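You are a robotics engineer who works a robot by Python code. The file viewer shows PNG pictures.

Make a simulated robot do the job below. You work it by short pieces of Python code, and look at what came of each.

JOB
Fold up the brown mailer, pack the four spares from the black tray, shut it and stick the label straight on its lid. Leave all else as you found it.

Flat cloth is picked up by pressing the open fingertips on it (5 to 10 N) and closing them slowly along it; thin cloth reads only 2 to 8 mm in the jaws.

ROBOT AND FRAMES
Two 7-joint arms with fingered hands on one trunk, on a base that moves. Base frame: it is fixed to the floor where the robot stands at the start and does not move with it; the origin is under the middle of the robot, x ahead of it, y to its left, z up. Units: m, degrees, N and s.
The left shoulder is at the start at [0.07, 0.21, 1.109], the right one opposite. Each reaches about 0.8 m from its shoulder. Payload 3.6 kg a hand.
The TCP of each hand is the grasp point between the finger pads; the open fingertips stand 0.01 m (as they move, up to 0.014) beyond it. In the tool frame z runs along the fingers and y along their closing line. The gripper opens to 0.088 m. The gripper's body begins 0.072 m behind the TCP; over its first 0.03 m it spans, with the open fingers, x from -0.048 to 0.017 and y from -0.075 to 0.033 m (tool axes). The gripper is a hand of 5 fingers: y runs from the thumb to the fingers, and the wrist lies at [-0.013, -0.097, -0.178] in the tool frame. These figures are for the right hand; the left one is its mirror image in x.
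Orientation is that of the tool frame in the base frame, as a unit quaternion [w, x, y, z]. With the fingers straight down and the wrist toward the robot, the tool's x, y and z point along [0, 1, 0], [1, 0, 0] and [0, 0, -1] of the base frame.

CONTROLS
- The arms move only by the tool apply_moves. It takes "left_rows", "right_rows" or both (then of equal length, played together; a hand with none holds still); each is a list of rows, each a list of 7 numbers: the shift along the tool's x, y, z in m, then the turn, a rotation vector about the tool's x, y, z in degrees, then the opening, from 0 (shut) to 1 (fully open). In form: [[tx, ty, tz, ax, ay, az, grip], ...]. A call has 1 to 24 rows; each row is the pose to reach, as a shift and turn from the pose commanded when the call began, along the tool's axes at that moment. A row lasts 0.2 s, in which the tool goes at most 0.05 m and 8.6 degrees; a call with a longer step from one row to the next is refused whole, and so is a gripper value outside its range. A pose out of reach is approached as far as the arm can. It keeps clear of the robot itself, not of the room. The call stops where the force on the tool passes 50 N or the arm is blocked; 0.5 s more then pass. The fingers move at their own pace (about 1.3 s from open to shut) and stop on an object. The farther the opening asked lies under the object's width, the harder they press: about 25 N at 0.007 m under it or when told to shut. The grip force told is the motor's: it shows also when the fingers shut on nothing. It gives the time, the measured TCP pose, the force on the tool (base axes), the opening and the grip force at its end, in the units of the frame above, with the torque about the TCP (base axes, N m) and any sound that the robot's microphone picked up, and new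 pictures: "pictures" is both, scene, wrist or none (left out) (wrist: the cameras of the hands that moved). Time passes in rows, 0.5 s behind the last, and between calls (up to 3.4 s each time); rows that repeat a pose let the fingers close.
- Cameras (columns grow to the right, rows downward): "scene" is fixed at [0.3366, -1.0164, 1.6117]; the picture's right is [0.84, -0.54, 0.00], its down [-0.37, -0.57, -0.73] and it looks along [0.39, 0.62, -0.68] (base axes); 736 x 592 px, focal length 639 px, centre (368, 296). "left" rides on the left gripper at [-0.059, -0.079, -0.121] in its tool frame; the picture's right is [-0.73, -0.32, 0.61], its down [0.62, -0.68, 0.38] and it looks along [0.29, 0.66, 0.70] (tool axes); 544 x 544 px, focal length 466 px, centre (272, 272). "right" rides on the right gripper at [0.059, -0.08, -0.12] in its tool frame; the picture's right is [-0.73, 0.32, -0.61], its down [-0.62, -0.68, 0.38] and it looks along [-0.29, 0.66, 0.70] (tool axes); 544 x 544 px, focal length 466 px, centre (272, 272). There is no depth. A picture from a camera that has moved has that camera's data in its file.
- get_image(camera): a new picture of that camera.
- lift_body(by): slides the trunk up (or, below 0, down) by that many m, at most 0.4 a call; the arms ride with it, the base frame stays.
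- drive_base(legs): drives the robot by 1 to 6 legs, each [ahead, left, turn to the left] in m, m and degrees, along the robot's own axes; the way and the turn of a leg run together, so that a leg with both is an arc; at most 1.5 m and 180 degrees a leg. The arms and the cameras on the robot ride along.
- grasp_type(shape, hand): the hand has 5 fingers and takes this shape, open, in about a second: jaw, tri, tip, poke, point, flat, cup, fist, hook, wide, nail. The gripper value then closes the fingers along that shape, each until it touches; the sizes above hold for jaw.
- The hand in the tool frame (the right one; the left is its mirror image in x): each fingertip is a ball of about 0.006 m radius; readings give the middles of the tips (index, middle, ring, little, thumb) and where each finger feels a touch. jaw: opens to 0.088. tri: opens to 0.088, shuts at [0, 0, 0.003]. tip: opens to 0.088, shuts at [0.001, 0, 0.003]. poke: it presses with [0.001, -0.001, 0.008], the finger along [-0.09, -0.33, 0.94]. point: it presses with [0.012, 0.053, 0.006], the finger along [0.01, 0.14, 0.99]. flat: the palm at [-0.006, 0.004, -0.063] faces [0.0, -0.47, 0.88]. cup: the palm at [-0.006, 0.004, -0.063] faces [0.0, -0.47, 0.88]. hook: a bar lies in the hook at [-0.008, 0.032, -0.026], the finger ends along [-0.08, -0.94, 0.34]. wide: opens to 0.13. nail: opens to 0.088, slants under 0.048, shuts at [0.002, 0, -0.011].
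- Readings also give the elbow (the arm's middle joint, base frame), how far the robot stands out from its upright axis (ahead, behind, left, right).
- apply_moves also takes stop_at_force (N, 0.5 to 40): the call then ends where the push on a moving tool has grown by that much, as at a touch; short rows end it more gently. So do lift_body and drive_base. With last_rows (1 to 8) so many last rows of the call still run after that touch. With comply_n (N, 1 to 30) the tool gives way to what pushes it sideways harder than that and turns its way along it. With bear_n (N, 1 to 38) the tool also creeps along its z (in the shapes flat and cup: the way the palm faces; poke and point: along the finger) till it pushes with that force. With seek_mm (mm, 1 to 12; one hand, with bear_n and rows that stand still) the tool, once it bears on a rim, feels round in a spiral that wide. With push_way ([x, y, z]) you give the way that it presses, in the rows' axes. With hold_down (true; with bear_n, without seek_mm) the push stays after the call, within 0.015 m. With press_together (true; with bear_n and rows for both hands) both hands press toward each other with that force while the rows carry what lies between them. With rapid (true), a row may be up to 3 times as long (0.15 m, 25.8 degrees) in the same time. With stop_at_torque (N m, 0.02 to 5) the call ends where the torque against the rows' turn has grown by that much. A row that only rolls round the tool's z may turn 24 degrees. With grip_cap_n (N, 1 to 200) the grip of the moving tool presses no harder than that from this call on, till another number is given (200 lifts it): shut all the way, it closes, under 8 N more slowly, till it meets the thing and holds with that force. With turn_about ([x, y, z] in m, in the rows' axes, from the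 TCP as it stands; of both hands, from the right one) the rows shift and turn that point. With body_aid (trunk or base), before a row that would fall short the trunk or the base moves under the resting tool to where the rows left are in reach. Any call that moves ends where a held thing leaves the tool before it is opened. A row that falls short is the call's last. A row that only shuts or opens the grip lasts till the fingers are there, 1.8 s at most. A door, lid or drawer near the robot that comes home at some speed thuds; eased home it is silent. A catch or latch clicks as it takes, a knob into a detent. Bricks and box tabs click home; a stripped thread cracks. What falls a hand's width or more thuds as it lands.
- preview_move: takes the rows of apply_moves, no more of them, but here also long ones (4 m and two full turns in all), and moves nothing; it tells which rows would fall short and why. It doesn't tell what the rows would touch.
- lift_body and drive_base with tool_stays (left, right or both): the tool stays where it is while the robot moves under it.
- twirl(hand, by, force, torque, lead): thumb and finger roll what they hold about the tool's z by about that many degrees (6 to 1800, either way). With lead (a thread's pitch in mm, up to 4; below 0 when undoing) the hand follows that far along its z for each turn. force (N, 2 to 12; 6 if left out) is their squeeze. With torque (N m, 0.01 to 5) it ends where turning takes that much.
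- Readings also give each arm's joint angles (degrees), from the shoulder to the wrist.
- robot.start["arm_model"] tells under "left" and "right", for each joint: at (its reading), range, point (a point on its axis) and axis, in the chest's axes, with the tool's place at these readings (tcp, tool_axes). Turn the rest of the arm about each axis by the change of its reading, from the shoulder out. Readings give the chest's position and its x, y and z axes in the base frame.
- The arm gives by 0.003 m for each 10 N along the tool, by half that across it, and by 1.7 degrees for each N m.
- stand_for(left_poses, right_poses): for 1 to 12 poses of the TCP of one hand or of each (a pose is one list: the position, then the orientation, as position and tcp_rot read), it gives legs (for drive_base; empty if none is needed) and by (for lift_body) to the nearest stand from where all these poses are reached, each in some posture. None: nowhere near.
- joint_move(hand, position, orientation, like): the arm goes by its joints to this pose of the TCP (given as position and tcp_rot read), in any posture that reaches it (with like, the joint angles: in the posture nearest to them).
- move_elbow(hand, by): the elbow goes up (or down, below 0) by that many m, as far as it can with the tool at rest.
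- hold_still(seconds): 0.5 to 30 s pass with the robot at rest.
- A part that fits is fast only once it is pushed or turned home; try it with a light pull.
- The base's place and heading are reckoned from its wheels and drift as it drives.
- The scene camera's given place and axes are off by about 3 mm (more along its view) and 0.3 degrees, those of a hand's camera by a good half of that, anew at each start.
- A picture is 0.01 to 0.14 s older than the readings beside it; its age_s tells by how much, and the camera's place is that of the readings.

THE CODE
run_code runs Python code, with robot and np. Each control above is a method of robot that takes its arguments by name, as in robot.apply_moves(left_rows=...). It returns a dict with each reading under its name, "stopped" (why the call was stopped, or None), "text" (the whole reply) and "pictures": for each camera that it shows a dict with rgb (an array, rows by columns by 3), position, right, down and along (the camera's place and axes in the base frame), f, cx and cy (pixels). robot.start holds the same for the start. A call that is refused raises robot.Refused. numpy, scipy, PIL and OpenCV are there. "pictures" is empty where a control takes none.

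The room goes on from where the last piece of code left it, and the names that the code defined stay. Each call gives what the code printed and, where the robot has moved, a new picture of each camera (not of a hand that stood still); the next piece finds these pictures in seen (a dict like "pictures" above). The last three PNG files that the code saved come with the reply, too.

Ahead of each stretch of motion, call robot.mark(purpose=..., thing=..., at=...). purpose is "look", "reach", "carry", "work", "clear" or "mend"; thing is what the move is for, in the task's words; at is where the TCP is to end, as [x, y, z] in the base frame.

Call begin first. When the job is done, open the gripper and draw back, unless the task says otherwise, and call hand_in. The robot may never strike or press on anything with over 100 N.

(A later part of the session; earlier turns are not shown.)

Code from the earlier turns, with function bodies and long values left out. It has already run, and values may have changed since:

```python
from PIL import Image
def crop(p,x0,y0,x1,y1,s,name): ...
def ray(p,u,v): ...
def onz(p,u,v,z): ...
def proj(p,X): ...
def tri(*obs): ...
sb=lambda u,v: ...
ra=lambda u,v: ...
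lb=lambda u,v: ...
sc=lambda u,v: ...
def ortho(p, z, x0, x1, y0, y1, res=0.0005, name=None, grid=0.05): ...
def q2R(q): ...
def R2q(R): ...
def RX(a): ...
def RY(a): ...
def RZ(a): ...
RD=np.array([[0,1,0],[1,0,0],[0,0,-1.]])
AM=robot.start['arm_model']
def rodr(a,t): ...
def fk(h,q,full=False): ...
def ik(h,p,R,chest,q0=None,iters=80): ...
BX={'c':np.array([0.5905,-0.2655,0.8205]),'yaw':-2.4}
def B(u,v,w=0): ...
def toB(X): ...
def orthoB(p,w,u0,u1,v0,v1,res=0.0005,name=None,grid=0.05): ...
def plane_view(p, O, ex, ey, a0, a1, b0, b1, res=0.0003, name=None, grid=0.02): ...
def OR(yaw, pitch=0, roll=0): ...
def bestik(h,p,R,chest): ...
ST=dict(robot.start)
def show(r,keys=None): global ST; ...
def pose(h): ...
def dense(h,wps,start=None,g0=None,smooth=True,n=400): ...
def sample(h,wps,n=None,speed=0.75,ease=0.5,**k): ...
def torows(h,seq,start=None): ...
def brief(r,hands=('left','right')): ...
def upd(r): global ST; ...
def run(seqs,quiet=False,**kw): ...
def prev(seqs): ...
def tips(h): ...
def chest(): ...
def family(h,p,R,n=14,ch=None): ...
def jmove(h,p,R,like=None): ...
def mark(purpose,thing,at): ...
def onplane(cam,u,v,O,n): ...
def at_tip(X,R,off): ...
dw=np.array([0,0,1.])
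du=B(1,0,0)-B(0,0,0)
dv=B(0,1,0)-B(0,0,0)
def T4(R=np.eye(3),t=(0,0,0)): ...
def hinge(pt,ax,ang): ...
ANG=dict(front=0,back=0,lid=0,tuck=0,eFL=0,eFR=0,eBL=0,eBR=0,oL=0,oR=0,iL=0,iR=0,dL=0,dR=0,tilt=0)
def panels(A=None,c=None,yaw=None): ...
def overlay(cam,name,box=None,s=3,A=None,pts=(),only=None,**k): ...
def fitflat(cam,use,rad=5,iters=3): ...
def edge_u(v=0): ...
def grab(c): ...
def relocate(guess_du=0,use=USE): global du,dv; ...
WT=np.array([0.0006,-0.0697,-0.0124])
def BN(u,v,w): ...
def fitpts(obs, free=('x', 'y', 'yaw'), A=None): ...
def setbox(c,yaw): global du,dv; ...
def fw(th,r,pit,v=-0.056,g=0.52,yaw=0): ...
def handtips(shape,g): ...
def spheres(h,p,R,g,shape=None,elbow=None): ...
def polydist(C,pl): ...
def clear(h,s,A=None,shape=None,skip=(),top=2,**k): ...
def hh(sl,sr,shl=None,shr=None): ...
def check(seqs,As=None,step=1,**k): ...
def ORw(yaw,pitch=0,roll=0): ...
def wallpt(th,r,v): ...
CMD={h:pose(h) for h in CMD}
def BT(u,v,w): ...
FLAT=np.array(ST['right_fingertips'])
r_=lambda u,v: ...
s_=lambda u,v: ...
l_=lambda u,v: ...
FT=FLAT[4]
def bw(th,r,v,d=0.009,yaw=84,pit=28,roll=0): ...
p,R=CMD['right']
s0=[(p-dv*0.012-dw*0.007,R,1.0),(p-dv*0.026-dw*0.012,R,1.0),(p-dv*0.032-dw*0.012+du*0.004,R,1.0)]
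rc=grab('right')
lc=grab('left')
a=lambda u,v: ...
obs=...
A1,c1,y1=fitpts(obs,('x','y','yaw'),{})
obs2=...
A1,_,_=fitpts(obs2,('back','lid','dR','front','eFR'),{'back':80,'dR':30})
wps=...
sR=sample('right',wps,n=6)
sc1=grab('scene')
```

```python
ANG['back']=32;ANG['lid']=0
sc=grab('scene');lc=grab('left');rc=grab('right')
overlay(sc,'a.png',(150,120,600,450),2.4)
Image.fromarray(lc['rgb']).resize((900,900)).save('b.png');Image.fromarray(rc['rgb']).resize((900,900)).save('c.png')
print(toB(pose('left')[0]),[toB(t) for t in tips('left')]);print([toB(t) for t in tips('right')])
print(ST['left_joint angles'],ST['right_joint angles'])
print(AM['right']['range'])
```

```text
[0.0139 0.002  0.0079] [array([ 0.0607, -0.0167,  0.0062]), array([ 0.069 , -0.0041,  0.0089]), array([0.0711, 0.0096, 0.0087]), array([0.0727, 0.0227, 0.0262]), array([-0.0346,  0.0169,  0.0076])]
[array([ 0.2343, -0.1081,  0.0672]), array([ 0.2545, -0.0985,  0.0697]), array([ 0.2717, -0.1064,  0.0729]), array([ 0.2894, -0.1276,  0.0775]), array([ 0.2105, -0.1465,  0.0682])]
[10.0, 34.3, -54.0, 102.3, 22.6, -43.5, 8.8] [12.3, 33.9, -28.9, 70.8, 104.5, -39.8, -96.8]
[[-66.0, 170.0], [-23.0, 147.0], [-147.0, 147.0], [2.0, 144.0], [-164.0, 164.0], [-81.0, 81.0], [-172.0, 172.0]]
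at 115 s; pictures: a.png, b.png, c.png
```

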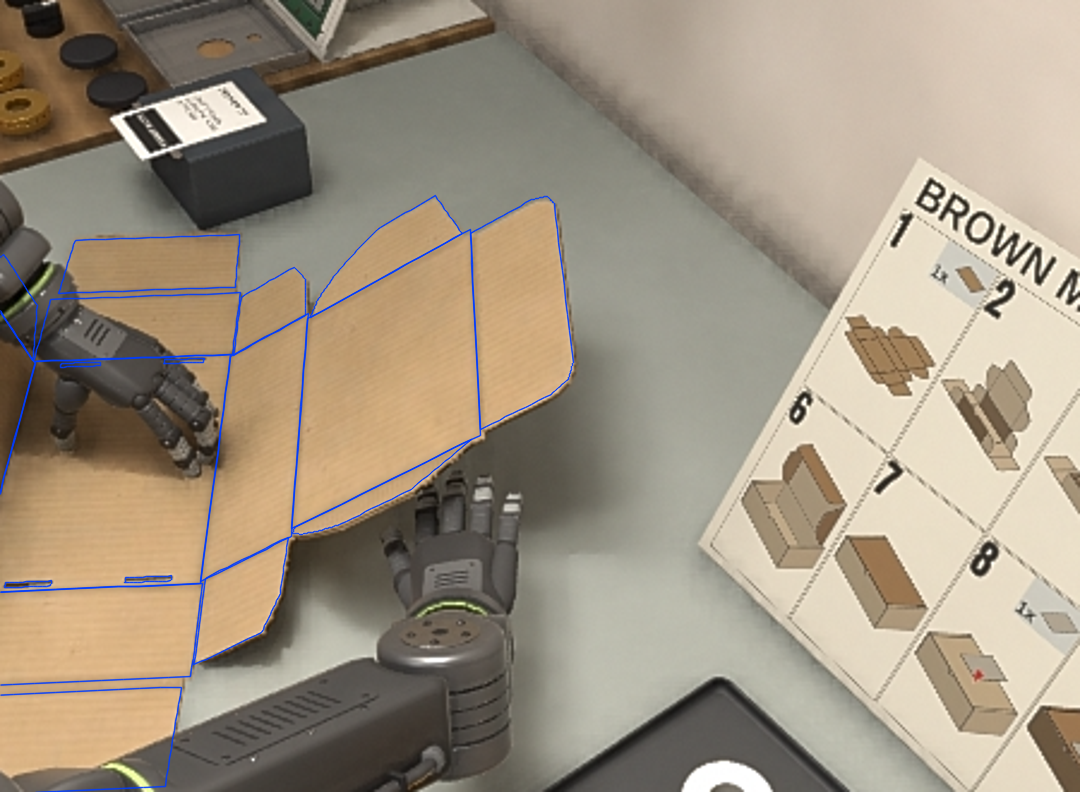

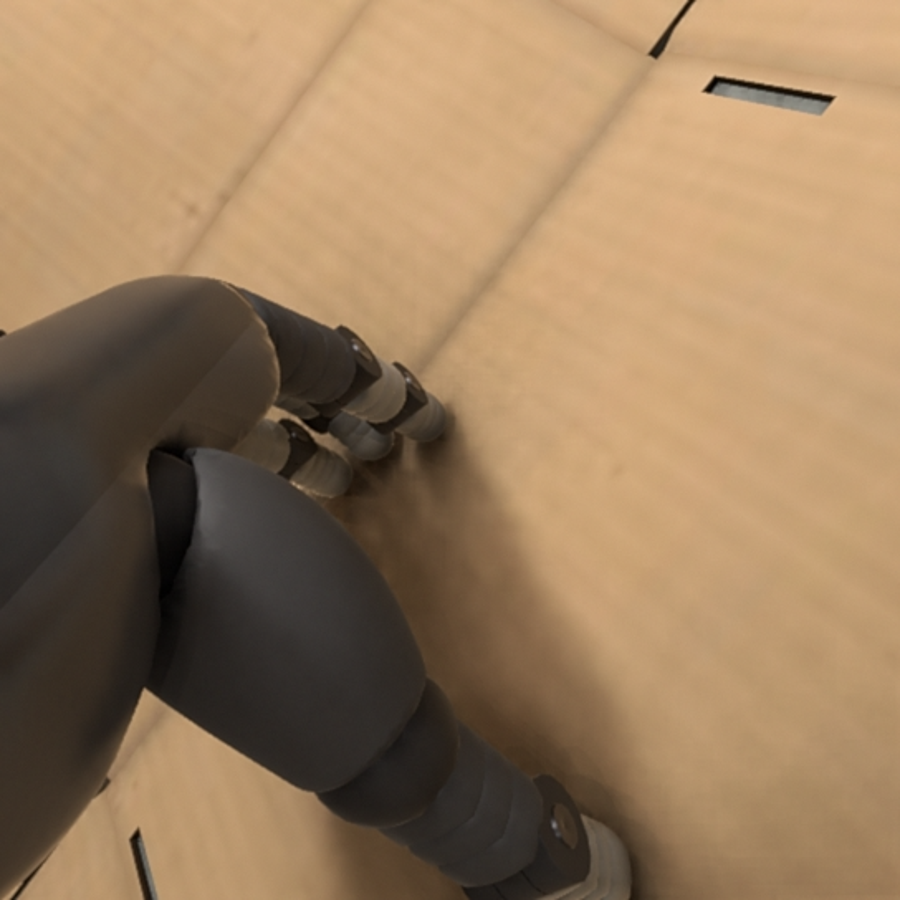

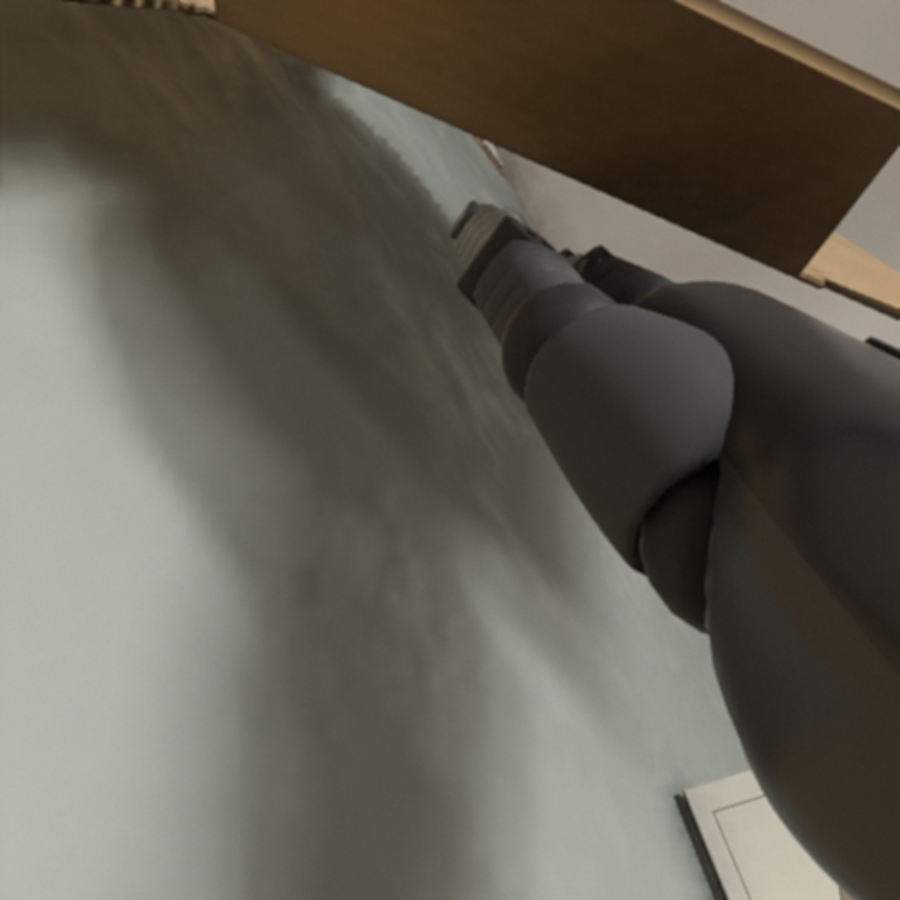

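```python
print(FT,FLAT,WT)
def contact_angle(s,key='back',lo=20,hi=175,A=None,names=('back','lid','dR','tuck','eBR'),h='right'):
    # largest-angle-first scan: the panel comes from large angle to the hand
    C,r,nm=spheres(h,*s)
    for a in np.arange(hi,lo,-1.0):
        Pn=panels({**(A or {}),key:a})
        best=min(((polydist(C,Pn[n])-r-0.0015).min(),n,nm[(polydist(C,Pn[n])-r).argmin()]) for n in names)
        if best[0]<0: return a+1,best[1],best[2]
    return None
for th,r_,v,pit,roll in [(30,.148,-.145,22,10),(30,.15,-.115,25,5),(30,.15,-.085,25,0),(45,.15,-.085,22,5),(60,.15,-.085,20,10),(90,.15,-.085,18,15),(120,.15,-.085,18,25),(140,.15,-.085,18,30),(153,.15,-.085,18,35)]:
    s=bw(th,r_,v,0.010,90,pit,roll);ca=contact_angle(s)
    q,e,m=ik('right',s[0],s[1],chest(),ST['right_joint angles'])
    print(th,v,ca,clear('right',s,{'back':ca[0] if ca else 32},top=4),np.round(q),round(e,4),round(m))
```

```text
[ 0.0342  0.0469 -0.0397] [[ 0.0098  0.081  -0.0204]
 [-0.0087  0.0895 -0.0174]
 [-0.0269  0.0824 -0.02  ]
 [-0.0453  0.0633 -0.0292]
 [ 0.0342  0.0469 -0.0397]] [ 0.0006 -0.0697 -0.0124]
30 -0.145 (np.float64(26.0), 'dR', 'f0') [(2, 'dR', 'f0'), (2, 'lid', 'f0'), (22, 'tuck', 'f2'), (60, 'table', 'f0')] [ 10.  27. -17.  70.  93. -47. -95.] 0.0 34
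30 -0.115 (np.float64(30.0), 'lid', 'th') [(3, 'dR', 'th'), (3, 'lid', 'th'), (30, 'tuck', 'f2'), (61, 'table', 'f0')] [ 15.  22. -17.  62.  95. -51. -96.] 0.0 30
30 -0.085 (np.float64(30.0), 'lid', 'f0') [(2, 'dR', 'f0'), (2, 'lid', 'f0'), (28, 'tuck', 'f2'), (59, 'table', 'th')] [ 19.  19. -20.  56.  94. -51. -93.] 0.0 30
45 -0.085 (np.float64(45.0), 'lid', 'th') [(2, 'lid', 'th'), (5, 'dR', 'th'), (32, 'tuck', 'palm'), (66, 'back', 'th')] [ 15.  29. -29.  77.  89. -41. -76.] 0.0 40
60 -0.085 (np.float64(60.0), 'lid', 'th') [(2, 'lid', 'th'), (6, 'dR', 'th'), (37, 'tuck', 'palm'), (66, 'back', 'th')] [ 16.  40. -42.  93.  79. -29. -57.] 0.0 51
90 -0.085 (np.float64(90.0), 'lid', 'th') [(2, 'lid', 'th'), (9, 'dR', 'th'), (50, 'tuck', 'palm'), (66, 'back', 'th')] [ 13.  47. -50. 113.  38. -27. -17.] 0.0 31
120 -0.085 (np.float64(120.0), 'lid', 'th') [(2, 'lid', 'th'), (10, 'dR', 'th'), (62, 'tuck', 'palm'), (64, 'back', 'f0')] [ -2.  42. -49. 122.   4. -31.  -5.] 0.0 22
140 -0.085 (np.float64(140.0), 'lid', 'th') [(2, 'lid', 'th'), (11, 'dR', 'th'), (57, 'back', 'f0'), (65, 'front', 'th')] [-10.  36. -50. 119. -14. -28.  -2.] 0.0 25
153 -0.085 (np.float64(153.0), 'lid', 'th') [(3, 'lid', 'th'), (11, 'dR', 'th'), (37, 'front', 'th'), (43, 'eFR', 'th')] [-18.  30. -46. 115. -25. -23.  -5.] 0.0 29
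at 115 s; pictures: none, as the robot has not moved
```

```python
def boxdist(C,lo,hi): 
    return np.linalg.norm(np.maximum(0,np.maximum(np.array(lo)-C,C-np.array(hi))),axis=1)
def obst(h,s,shape=None):
    C,r,nm=spheres(h,*s,shape=shape);o=[]
    for n,lo,hi in (('disp',(0.688,0.055,0.819),(0.79,0.17,0.896)),('label',(0.654,0.073,0.893),(0.771,0.152,0.898))):
        d=boxdist(C,lo,hi)-r;i=d.argmin();o.append((round(d[i]*1000),n,nm[i]))
    return min(o)
def eul(R):
    M=RD.T@RZ(BX['yaw']).T@R
    from scipy.optimize import least_squares
    x=least_squares(lambda x:(OR(*x)-R).ravel(),[np.degrees(np.arctan2(*(RZ(BX['yaw']).T@R[:,1])[[1,0]])),0,0]).x;return np.round(x,1)
print(eul(CMD['left'][1]),toB(CMD['left'][0]),toB(pose('left')[0]))
def lhold(ut,vt,yaw,g,pit=0,roll=0,w=0.0075):
    R=OR(yaw,pit,roll);th=handtips('wide',g)[0][4]*[-1,1,1]
    return (at_tip(B(ut,vt,w),R,th),R,g)
for (ut,vt,yaw,g) in [(-0.055,0.253,-25,0.55),(-0.058,0.245,-20,0.58),(-0.06,0.25,-15,0.6),(-0.06,0.24,-10,0.6)]:
    s=lhold(ut,vt,yaw,g)
    tp=handtips('wide',g)[0]*[-1,1,1]@s[1].T+s[0]
    q,e,m=ik('left',s[0],s[1],chest(),ST['left_joint angles'])
    print((ut,vt,yaw,g),np.round([toB(t) for t in tp],3).tolist(),obst('left',s),[clear('left',s,{'back':a,'eBL':-5,'lid':l},skip=('oL','iL','base'),top=3)[1:] for a,l in ((60,0),(90,5),(120,8),(148,10))],np.round(q),round(m))
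```

```text
[-16.    0.5  -0. ] [0.0169 0.0029 0.0033] [0.0139 0.002  0.0079]
(-0.055, 0.253, -25, 0.55) [[0.019, 0.213, 0.007], [0.024, 0.226, 0.006], [0.03, 0.239, 0.009], [0.034, 0.251, 0.023], [-0.055, 0.253, 0.007]] (8, 'label', 'palm') [[(62, 'eBL', 'f1'), (63, 'eFL', 'th')], [(60, 'eBL', 'f1'), (63, 'eFL', 'th')], [(36, 'eBL', 'f0'), (45, 'dL', 'palm')], [(17, 'eBL', 'f0'), (46, 'dL', 'cam')]] [ 18.  46. -39.  75.  85. -44. -59.] 37
(-0.058, 0.245, -20, 0.58) [[0.022, 0.21, 0.007], [0.027, 0.224, 0.006], [0.032, 0.237, 0.009], [0.035, 0.25, 0.023], [-0.058, 0.245, 0.007]] (12, 'label', 'palm') [[(55, 'eFL', 'th'), (57, 'eBL', 'f0')], [(55, 'eFL', 'th'), (56, 'eBL', 'f0')], [(32, 'eBL', 'f0'), (41, 'dL', 'palm')], [(14, 'eBL', 'f0'), (38, 'dL', 'cam')]] [ 17.  47. -40.  78.  81. -40. -50.] 41
(-0.06, 0.25, -15, 0.6) [[0.026, 0.222, 0.007], [0.029, 0.235, 0.006], [0.033, 0.249, 0.009], [0.034, 0.262, 0.023], [-0.06, 0.25, 0.007]] (4, 'label', 'palm') [[(59, 'eBL', 'f0'), (59, 'eFL', 'th')], [(58, 'eBL', 'f0'), (59, 'eFL', 'th')], [(37, 'eBL', 'f0'), (48, 'dL', 'palm')], [(23, 'eBL', 'f0'), (37, 'dL', 'cam')]] [ 16.  48. -41.  78.  78. -37. -44.] 44
(-0.06, 0.24, -10, 0.6) [[0.028, 0.219, 0.007], [0.03, 0.233, 0.006], [0.033, 0.247, 0.009], [0.033, 0.26, 0.023], [-0.06, 0.24, 0.007]] (10, 'label', 'palm') [[(50, 'eFL', 'th'), (56, 'eBL', 'f0')], [(50, 'eFL', 'th'), (55, 'eBL', 'f0')], [(34, 'eBL', 'f0'), (43, 'dL', 'palm')], [(20, 'eBL', 'f0'), (32, 'dL', 'cam')]] [ 17.  50. -44.  82.  72. -33. -31.] 48
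at 115 s; pictures: none, as the robot has not moved
```

```python
for (ut,vt,yaw,g,roll) in [(-0.063,0.24,-15,0.56,0),(-0.063,0.243,-15,0.56,7),(-0.063,0.243,-15,0.56,-7),(-0.063,0.245,-18,0.56,7),(-0.063,0.245,-18,0.56,-7)]:
    s=lhold(ut,vt,yaw,g,0,roll)
    tp=handtips('wide',g)[0]*[-1,1,1]@s[1].T+s[0]
    q,e,m=ik('left',s[0],s[1],chest(),ST['left_joint angles'])
    print((ut,vt,yaw,g,roll),np.round([toB(t) for t in tp],3).tolist(),obst('left',s),[clear('left',s,{'back':a,'eBL':-5,'lid':l},skip=('oL','iL','base'),top=3)[1:] for a,l in ((120,8),(135,8),(148,10))],np.round(q),round(m))
print(ST['left_fingertips'],ST['left_ft_force'],ST['left_grip_width'])
```

```text
(-0.063, 0.24, -15, 0.56, 0) [[0.018, 0.213, 0.007], [0.021, 0.227, 0.006], [0.025, 0.24, 0.009], [0.026, 0.253, 0.023], [-0.063, 0.24, 0.007]] (14, 'label', 'palm') [[(37, 'eBL', 'f0'), (42, 'dL', 'palm')], [(24, 'eBL', 'f0'), (29, 'dL', 'cam')], [(18, 'eBL', 'f0'), (36, 'dL', 'cam')]] [ 15.  49. -42.  81.  77. -36. -41.] 45
(-0.063, 0.243, -15, 0.56, 7) [[0.018, 0.216, 0.007], [0.021, 0.23, 0.008], [0.025, 0.243, 0.012], [0.026, 0.254, 0.028], [-0.063, 0.243, 0.007]] (20, 'label', 'f3') [[(37, 'eBL', 'f0'), (38, 'dL', 'palm')], [(25, 'dL', 'palm'), (25, 'eBL', 'f0')], [(17, 'eBL', 'f0'), (28, 'dL', 'cam')]] [ 17.  52. -48.  85.  64. -28. -30.] 53
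(-0.063, 0.243, -15, 0.56, -7) [[0.018, 0.216, 0.008], [0.021, 0.23, 0.005], [0.025, 0.243, 0.007], [0.027, 0.258, 0.019], [-0.063, 0.243, 0.007]] (2, 'label', 'palm') [[(39, 'eBL', 'f0'), (51, 'dL', 'palm')], [(28, 'eBL', 'f0'), (35, 'dL', 'cam')], [(22, 'eBL', 'f0'), (47, 'dL', 'cam')]] [ 16.  46. -37.  74.  85. -44. -49.] 37
(-0.063, 0.245, -18, 0.56, 7) [[0.016, 0.214, 0.007], [0.02, 0.227, 0.008], [0.025, 0.24, 0.012], [0.026, 0.252, 0.028], [-0.063, 0.245, 0.007]] (21, 'label', 'f3') [[(38, 'dL', 'palm'), (38, 'eBL', 'f0')], [(25, 'dL', 'palm'), (25, 'eBL', 'f0')], [(17, 'eBL', 'f0'), (30, 'dL', 'cam')]] [ 16.  52. -47.  85.  69. -30. -38.] 51
(-0.063, 0.245, -18, 0.56, -7) [[0.016, 0.214, 0.008], [0.02, 0.227, 0.005], [0.025, 0.241, 0.007], [0.027, 0.255, 0.019], [-0.063, 0.245, 0.007]] (2, 'label', 'palm') [[(39, 'eBL', 'f0'), (51, 'dL', 'palm')], [(28, 'eBL', 'f0'), (39, 'dL', 'cam')], [(21, 'eBL', 'f0'), (50, 'dL', 'cam')]] [ 17.  45. -37.  73.  87. -46. -53.] 35
[[-0.005, 0.0502, 0.002], [0.0094, 0.0547, -0.0006], [0.0232, 0.0529, -0.0004], [0.0363, 0.0509, -0.0178], [0.0008, -0.0507, 0.0]] [-1.3, 1.3, 19.0] 0.0951
at 115 s; pictures: none, as the robot has not moved
```

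```python
wR=[bw(27,.149,-.118,0.010,90,24,5),bw(28,.15,-.092,0.010,90,25,2),bw(31,.15,-.085,0.010,90,25,1)]
sR=sample('right',wR,n=3)
check({'right':sR})
mark('reach','mailer back wall and lid',wR[-1][0])
r=run({'right':sR},pictures='none')
if not r['stopped']:
    H=lhold(-0.061,0.243,-16,0.56,0,6,w=0.011)
    p0,R0=pose('left')
    wL=[(p0+[0,0,0.018],CMD['left'][1],0.78),(B(0.0,0.08,0.035),OR(-16,0,2),0.68),(H[0]+[0,0,0.025]-dv*0.05,H[1],0.56),H]
    sL=sample('left',wL,n=9)
    check({'left':sL});print([obst('left',s) for s in sL])
```

```text
0 ('r', [(20, 'dR', 'th'), (20, 'lid', 'th')]) hh (179, 'f0', 'th')
1 ('r', [(15, 'dR', 'th'), (15, 'lid', 'th')]) hh (167, 'f0', 'th')
2 ('r', [(5, 'dR', 'f0'), (5, 'lid', 'th')]) hh (158, 'f0', 'th')
t 116.2 stopped: None
  right B [ 0.2459 -0.111   0.0161] cmd-meas [-0.0003  0.0005 -0.0026] ang 0.2 F [-0.1, -0.2, 0.1] T [-0.01, 0.01, -0.01] w 0.0 gf 0.1 
    q [20.3, 25.3, -31.6, 59.9, 104.6, -43.9, -92.4] elbow [0.337, -0.5794, 1.0831]
  | left_still pressing with: 20
  | left_touch: [[-0.0063, 0.0507, 0.0052], [0.0083, 0.0573, 0.0055], -, -, [-0.0011, -0.0564, 0.0047]]
  | right joints allow a turn about the tool's z of: [30.0, -60.0]
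0 ('l', [(17, 'back', 'f1'), (17, 'base', 'f1')]) hh (152, 'f0', 'th')
1 ('l', [(23, 'back', 'f1'), (23, 'base', 'f1')]) hh (159, 'f0', 'th')
2 ('l', [(25, 'base', 'f1'), (28, 'table', 'f1')]) hh (186, 'f0', 'th')
3 ('l', [(26, 'base', 'f1'), (28, 'front', 'th')]) hh (214, 'f0', 'f0')
4 ('l', [(26, 'eFL', 'th'), (27, 'base', 'f1')]) hh (243, 'f0', 'f0')
5 ('l', [(26, 'eFL', 'th'), (28, 'oL', 'f0')]) hh (271, 'f0', 'f0')
6 ('l', [(27, 'iL', 'th'), (27, 'oL', 'f0')]) hh (294, 'f0', 'f0')
7 ('l', [(15, 'iL', 'f1'), (15, 'oL', 'f0')]) hh (312, 'f0', 'f0')
8 ('l', [(3, 'iL', 'f0'), (6, 'table', 'f0')]) hh (325, 'f0', 'f0')
[(228, 'label', 'wrist'), (223, 'label', 'flange'), (192, 'label', 'flange'), (157, 'label', 'palm'), (124, 'label', 'palm'), (93, 'label', 'f3'), (65, 'label', 'f3'), (39, 'label', 'f3'), (20, 'label', 'f3')]
at 116 s; pictures: scene, right
```

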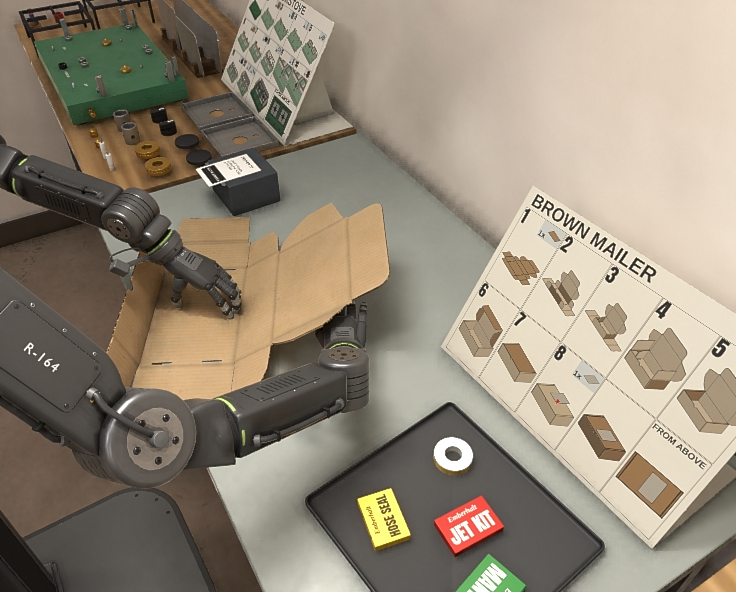

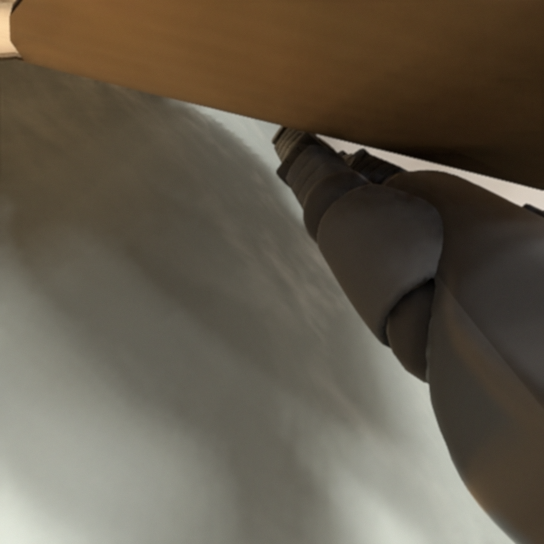

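```python
mark('reach','mailer left side panel (to hold it down)',H[0])
r=run({'left':sL},pictures='none')
if not r['stopped']:
    mark('work','mailer held down',H[0])
    r=run({'left':[(CMD['left'][0],CMD['left'][1],0.56)]*3},bear_n=25,hold_down=True,pictures='none')
    print([np.round(toB(t),4) for t in tips('left')])
    sc=grab('scene');overlay(sc,'a.png',(100,120,550,450),2.4)
```

```text
t 118.5 stopped: None
  left B [-0.0241  0.2306  0.0127] cmd-meas [ 0.0035 -0.0015  0.0006] ang 0.4 F [-0.7, -0.4, 1.3] T [-0.03, -0.03, -0.02] w 0.0735 gf 0.0 
    q [22.8, 56.4, -59.2, 86.3, 69.1, -23.8, -28.6] elbow [0.3084, 0.1978, 1.1691]
  | left_touch: [[-0.0083, 0.0453, 0.0091], [0.0064, 0.0428, 0.01], -, -, -]
  | left joints allow a turn about the tool's z of: [160.0, 0.0]
t 119.5 stopped: None
  left B [-0.0227  0.232   0.0107] cmd-meas [ 0.001   0.0001 -0.0068] ang 0.8 F [-4.8, 1.2, 22.8] T [-0.37, -0.18, -0.09] w 0.0734 gf 0.0 
    q [23.1, 55.8, -59.4, 84.9, 71.5, -22.9, -31.2] elbow [0.3101, 0.1945, 1.1674]
  | left_mean force: [-3.64, 0.82, 15.12]
  | left_still pressing with: 25
  | left_touch: [[-0.0079, 0.0453, 0.01], -, -, -, [-0.0022, -0.0486, 0.0087]]
  | right_mean force: [-0.13, 0.34, 0.01]
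  | left joints allow a turn about the tool's z of: [160.0, 0.0]
[array([0.0153, 0.2169, 0.0076]), array([0.0195, 0.2289, 0.0095]), array([0.0252, 0.2419, 0.0134]), array([0.0276, 0.2531, 0.0279]), array([-0.0644,  0.2448,  0.007 ])]
at 120 s; pictures: scene, left, a.png
```

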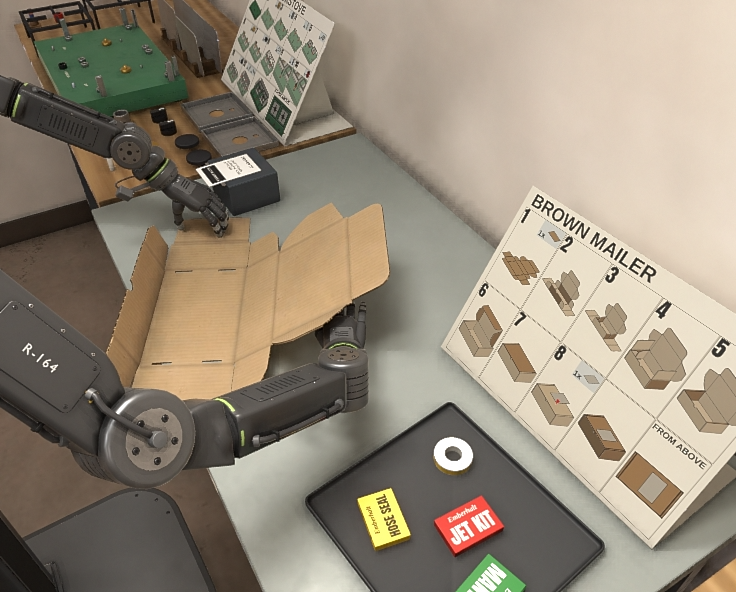

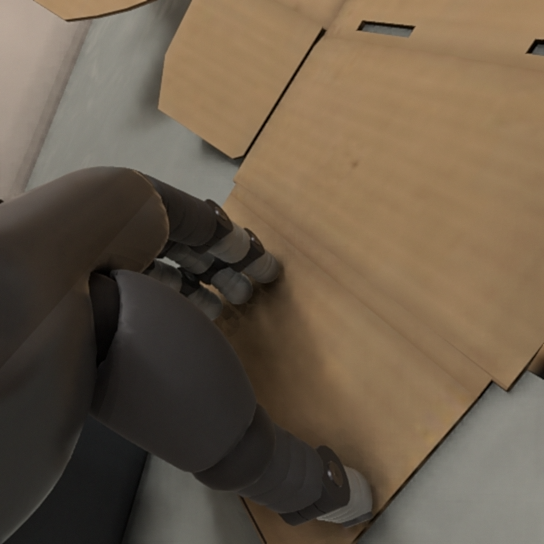

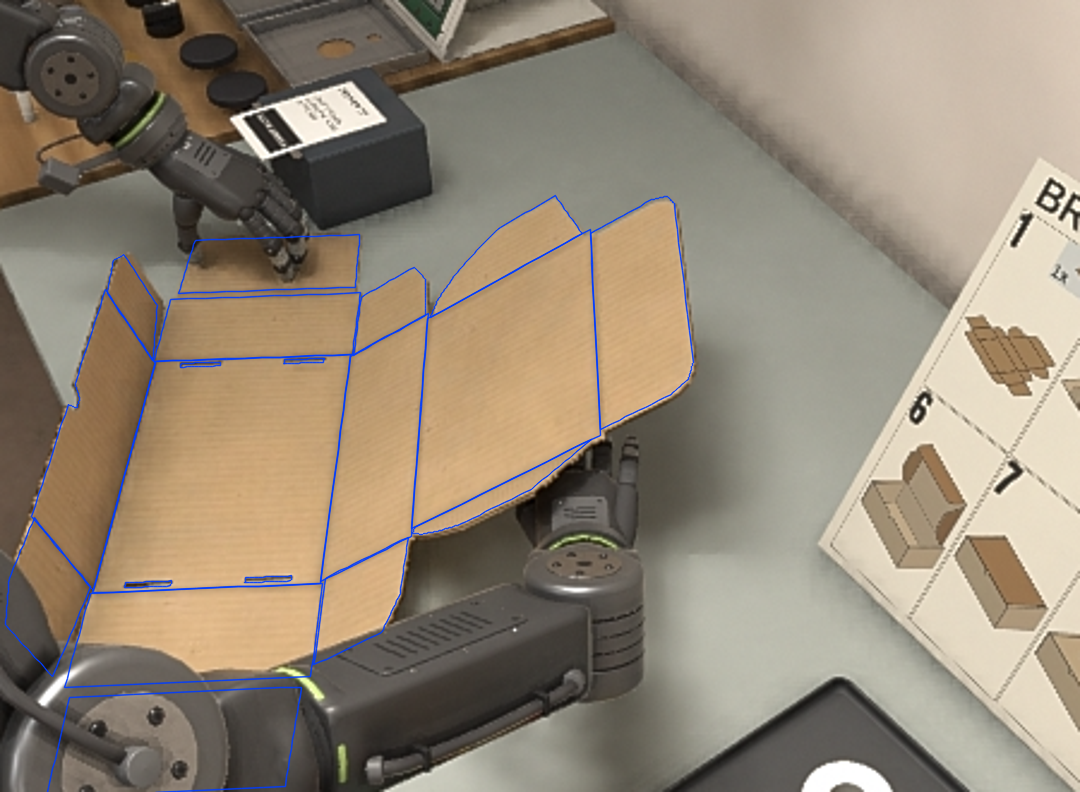

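```python
Pn=panels({'back':148,'lid':10})
print(Pn['tuck']);print(proj(sc,Pn['tuck']))
print([l for l in r['text'].split('\n') if l.startswith(('stands','chest','robot x','trunk'))])
overlay(sc,'a.png',(0,150,400,592),2.2,A={'back':148,'lid':10},only=('lid','tuck','dL','dR'))
def arc(th):
    pit=np.interp(th,[30,60,90,153],[25,20,18,18]);roll=np.interp(th,[30,60,90,120,153],[1,10,15,25,35])
    return bw(th,.15,-.085,0.010,90,pit,roll)
q=ST['right_joint angles']
for th in (60,90,120,140,153):
    s=arc(th);q,e,m=ik('right',s[0],s[1],chest(),q);el=fk('right',q,True)[2][3]+chest()
    C,rr,nm=spheres('right',*s,elbow=el);Pn=panels({'back':th-5,'lid':10})
    print(th,[(n,round((polydist(C[-6:],Pn[n])-rr[-6:]).min()*1000)) for n in ('tuck','dR','lid')],el)
```

```text
[[ 0.3513 -0.2054  0.9177]
 [ 0.3086 -0.1812  0.9375]
 [ 0.301  -0.1701  0.9424]
 [ 0.3034 -0.1565  0.9443]
 [ 0.389  -0.005   0.9443]
 [ 0.3994  0.0041  0.9424]
 [ 0.4129  0.0034  0.9375]
 [ 0.4556 -0.0208  0.9177]]
[[ 90.6893 319.8797]
 [ 53.6626 311.8384]
 [ 45.6519 307.0545]
 [ 44.8043 300.3544]
 [ 76.652  230.9511]
 [ 81.7855 227.1863]
 [ 90.5743 227.1353]
 [122.0381 235.2363]]
['trunk travel left (down, up): [-0.875, 0.065]', 'robot x, y, heading: [0.1495, -0.2546, 0.3]', 'stands out: [0.594, 0.267, 0.521, 0.4]', 'chest position: [0.1476, -0.2527, 1.3379]', 'chest axes: [[1.0, -0.0006, 0.001], [0.0006, 1.0, 0.0007], [-0.001, -0.0007, 1.0]]']
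60 [('tuck', 163), ('dR', 104), ('lid', 159)] [ 0.305  -0.6438  1.1069]
90 [('tuck', 167), ('dR', 124), ('lid', 164)] [ 0.2855 -0.671   1.1238]
120 [('tuck', 179), ('dR', 141), ('lid', 174)] [ 0.2418 -0.6565  1.1015]
140 [('tuck', 188), ('dR', 153), ('lid', 183)] [ 0.217  -0.6395  1.087 ]
153 [('tuck', 194), ('dR', 161), ('lid', 189)] [ 0.2019 -0.6252  1.0779]
at 120 s; pictures: a.png
```

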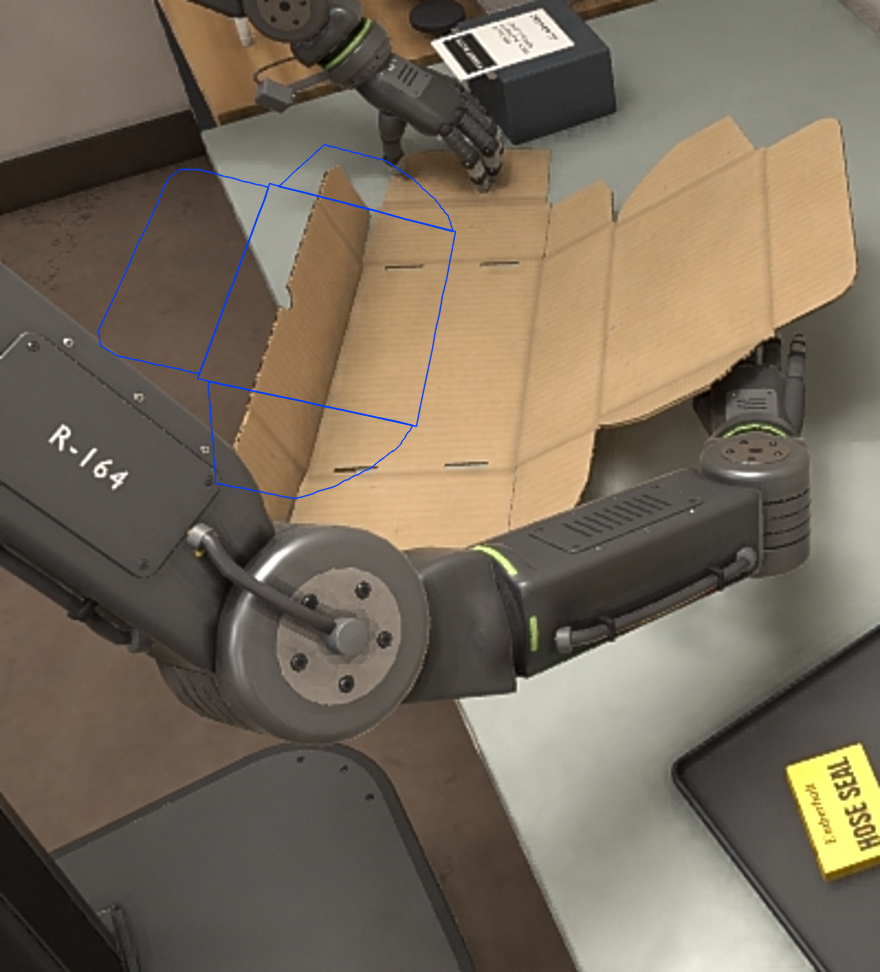

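```python
wR=[arc(t) for t in range(40,116,15)]
sR=sample('right',wR,n=10)
mark('work','mailer back wall',wR[-1][0])
r=run({'right':sR},pictures='none')
print(np.round(toB(tips('right')[4]),4))
sc=grab('scene');overlay(sc,'a.png',(50,100,500,450),2.4,A={'back':108,'lid':10})
```

```text
t 123.0 stopped: None
  right B [ 0.074  -0.1186  0.1064] cmd-meas [ 0.0009  0.001  -0.0007] ang 0.4 F [1.1, -0.4, 1.9] T [0.1, 0.05, 0.01] w 0.0 gf 0.1 
    q [-9.6, 34.2, -35.8, 121.6, 20.8, -33.7, -27.9] elbow [0.1977, -0.6211, 1.0732]
  | left_still pressing with: 25
  | left_touch: [[-0.0085, 0.0466, 0.0081], [0.0058, 0.0437, 0.01], -, -, [-0.0022, -0.0476, 0.0082]]
  | right_touch: [-, -, -, -, [0.0397, 0.047, -0.0406]]
  | right joints allow a turn about the tool's z of: [50.0, -210.0]
[ 0.0216 -0.0861  0.1419]
at 123 s; pictures: scene, right, a.png
```

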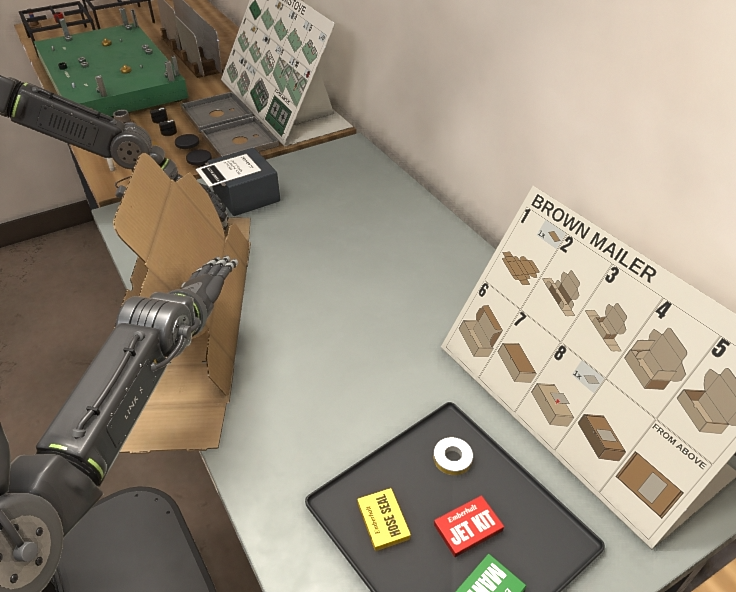

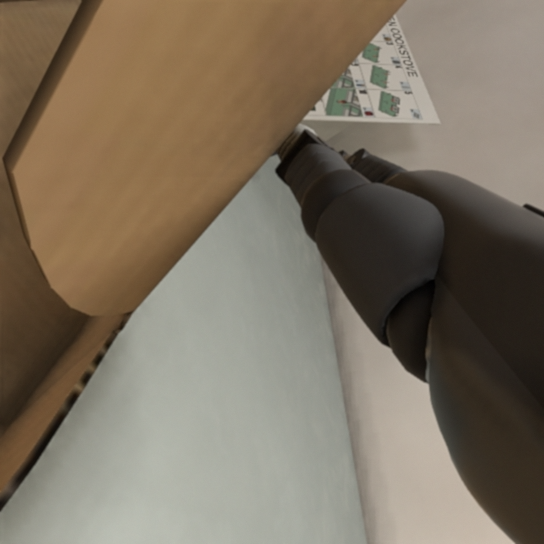

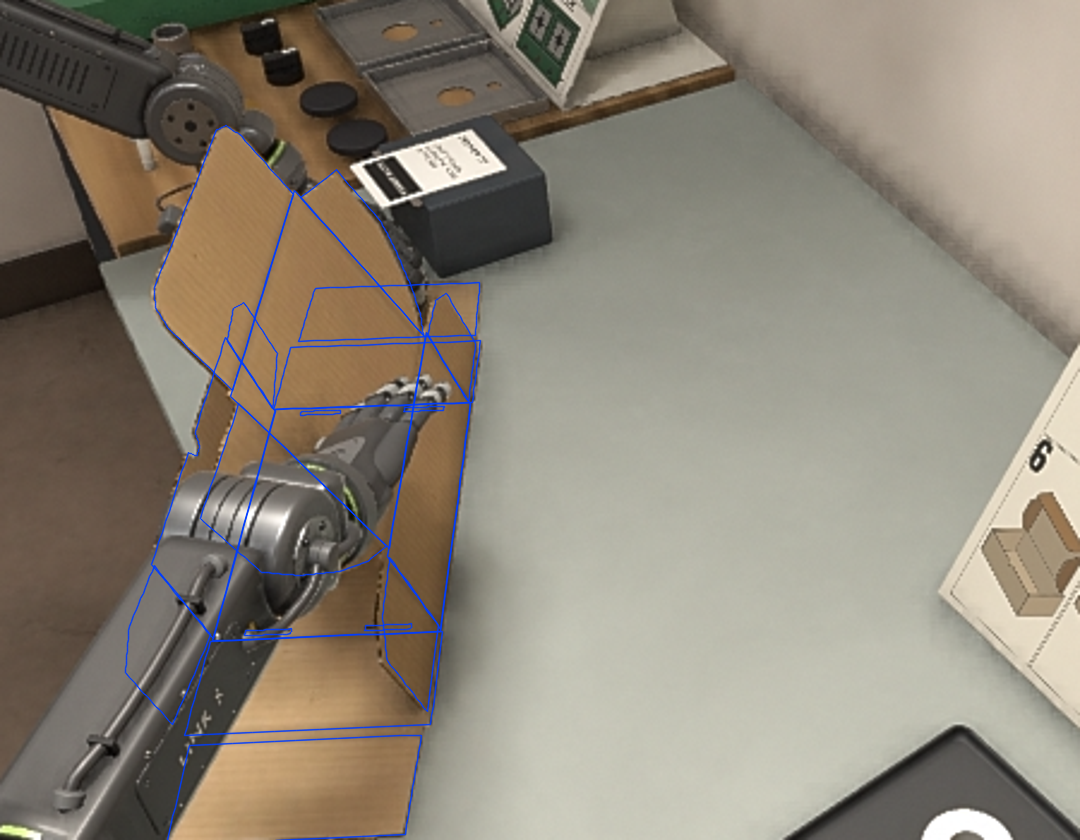

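```python
wR=[arc(t) for t in (128,141,153)]
sR=sample('right',wR,n=5)
mark('work','mailer back wall',wR[-1][0])
r=run({'right':sR},pictures='none')
print(np.round(toB(tips('right')[4]),4))
sc=grab('scene');overlay(sc,'a.png',(0,120,450,470),2.4,A={'back':144,'lid':14})
lc=grab('left');overlay(lc,'b.png',None,1.6,A={'back':144,'lid':14})
```

```text
t 124.7 stopped: None
  right B [ 0.0048 -0.1184  0.0563] cmd-meas [ 0.0011  0.0007 -0.0025] ang 0.7 F [2.4, -2.0, 3.2] T [0.21, 0.13, -0.05] w 0.0 gf 0.0 
    q [-25.7, 21.8, -35.7, 114.9, -4.8, -19.3, -33.5] elbow [0.1126, -0.5608, 1.0635]
  | left_still pressing with: 25
  | left_touch: [[-0.0087, 0.0462, 0.0081], [0.006, 0.043, 0.0094], -, -, [-0.0026, -0.0495, 0.0084]]
  | right_touch: [-, -, -, -, [0.0269, 0.0483, -0.0352]]
  | right joints allow a turn about the tool's z of: [40.0, -180.0]
[-0.0432 -0.0822  0.0889]
at 125 s; pictures: scene, right, left, a.png, b.png
```

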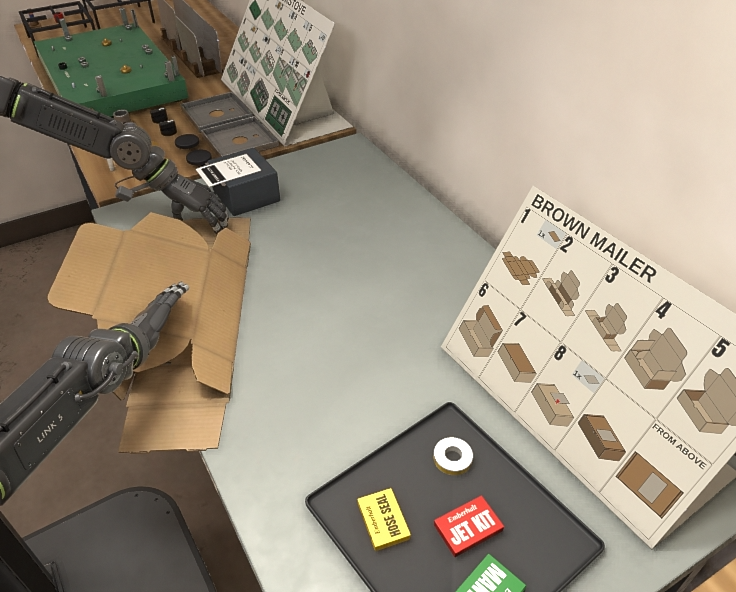

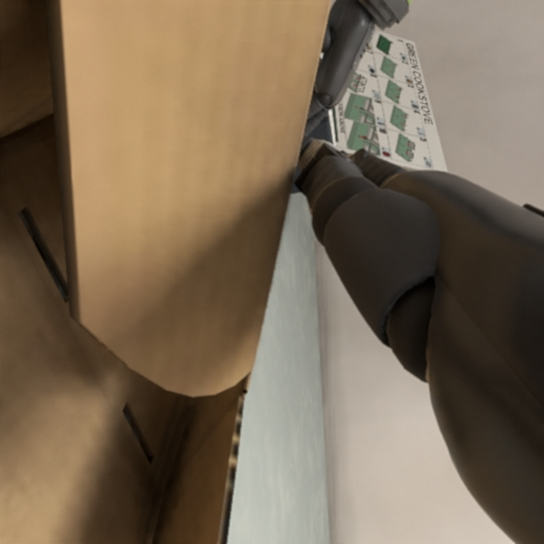

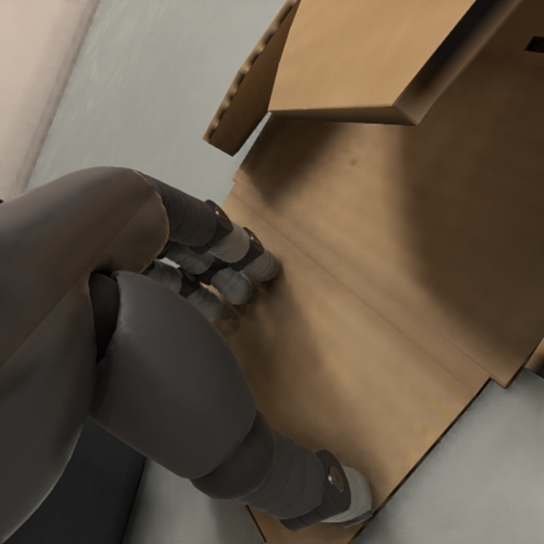

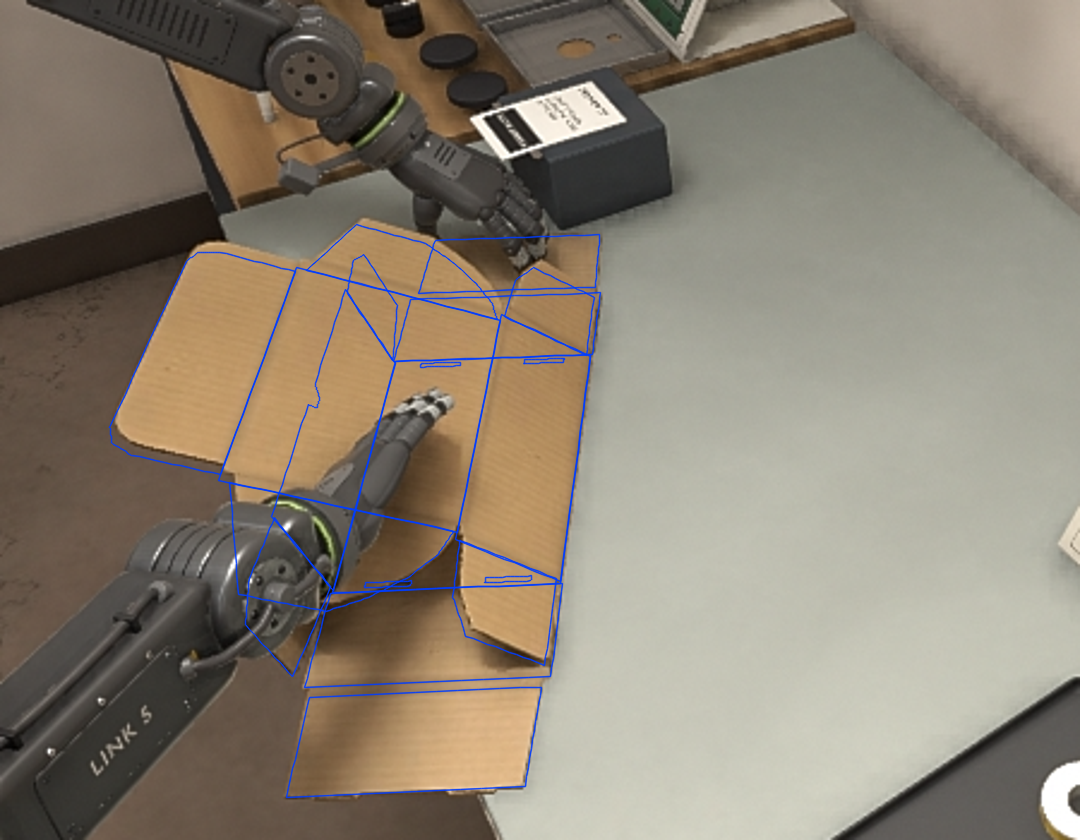

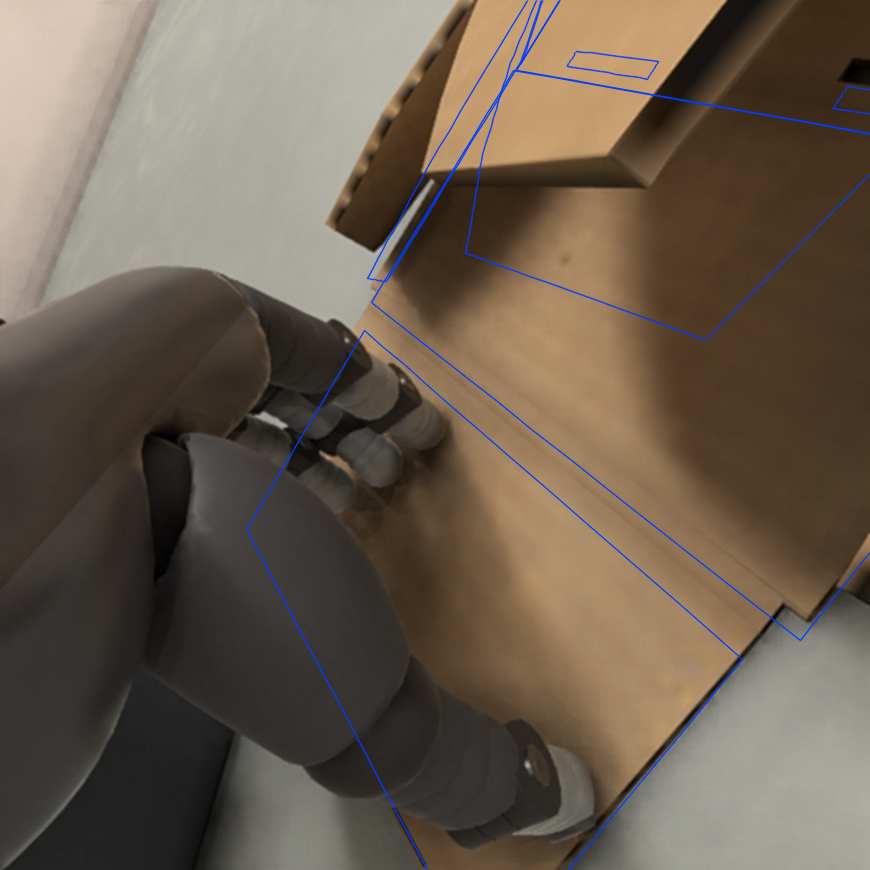

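```python
wR=[arc(t) for t in (138,120,102,86,72)]+[bw(61,.15,-.095,0.012,90,20,8)]
sR=sample('right',wR,n=10)
mark('clear','mailer back wall',wR[-1][0])
r=run({'right':sR},pictures='none')
print(np.round(toB(tips('right')[4]),4))
sc=grab('scene');overlay(sc,'a.png',(50,90,500,460),2.4,A={'back':66,'lid':4})
lc=grab('left');overlay(lc,'b.png',None,1.6,A={'back':66,'lid':4})
```

```text
t 129.1 stopped: None
  right B [ 0.2007 -0.1256  0.0787] cmd-meas [ 0.0003 -0.0001 -0.0014] ang 0.5 F [-0.6, -0.1, -0.1] T [-0.04, 0.01, -0.01] w 0.0 gf 0.0 
    q [17.7, 43.5, -46.5, 93.2, 84.0, -26.5, -58.0] elbow [0.3127, -0.6591, 1.12]
  | left_still pressing with: 25
  | left_touch: [[-0.0076, 0.0472, 0.0076], -, -, -, [-0.0029, -0.0495, 0.0074]]
  | right joints allow a turn about the tool's z of: [80.0, -240.0]
[ 0.159  -0.0961  0.127 ]
at 129 s; pictures: scene, right, a.png, b.png
```

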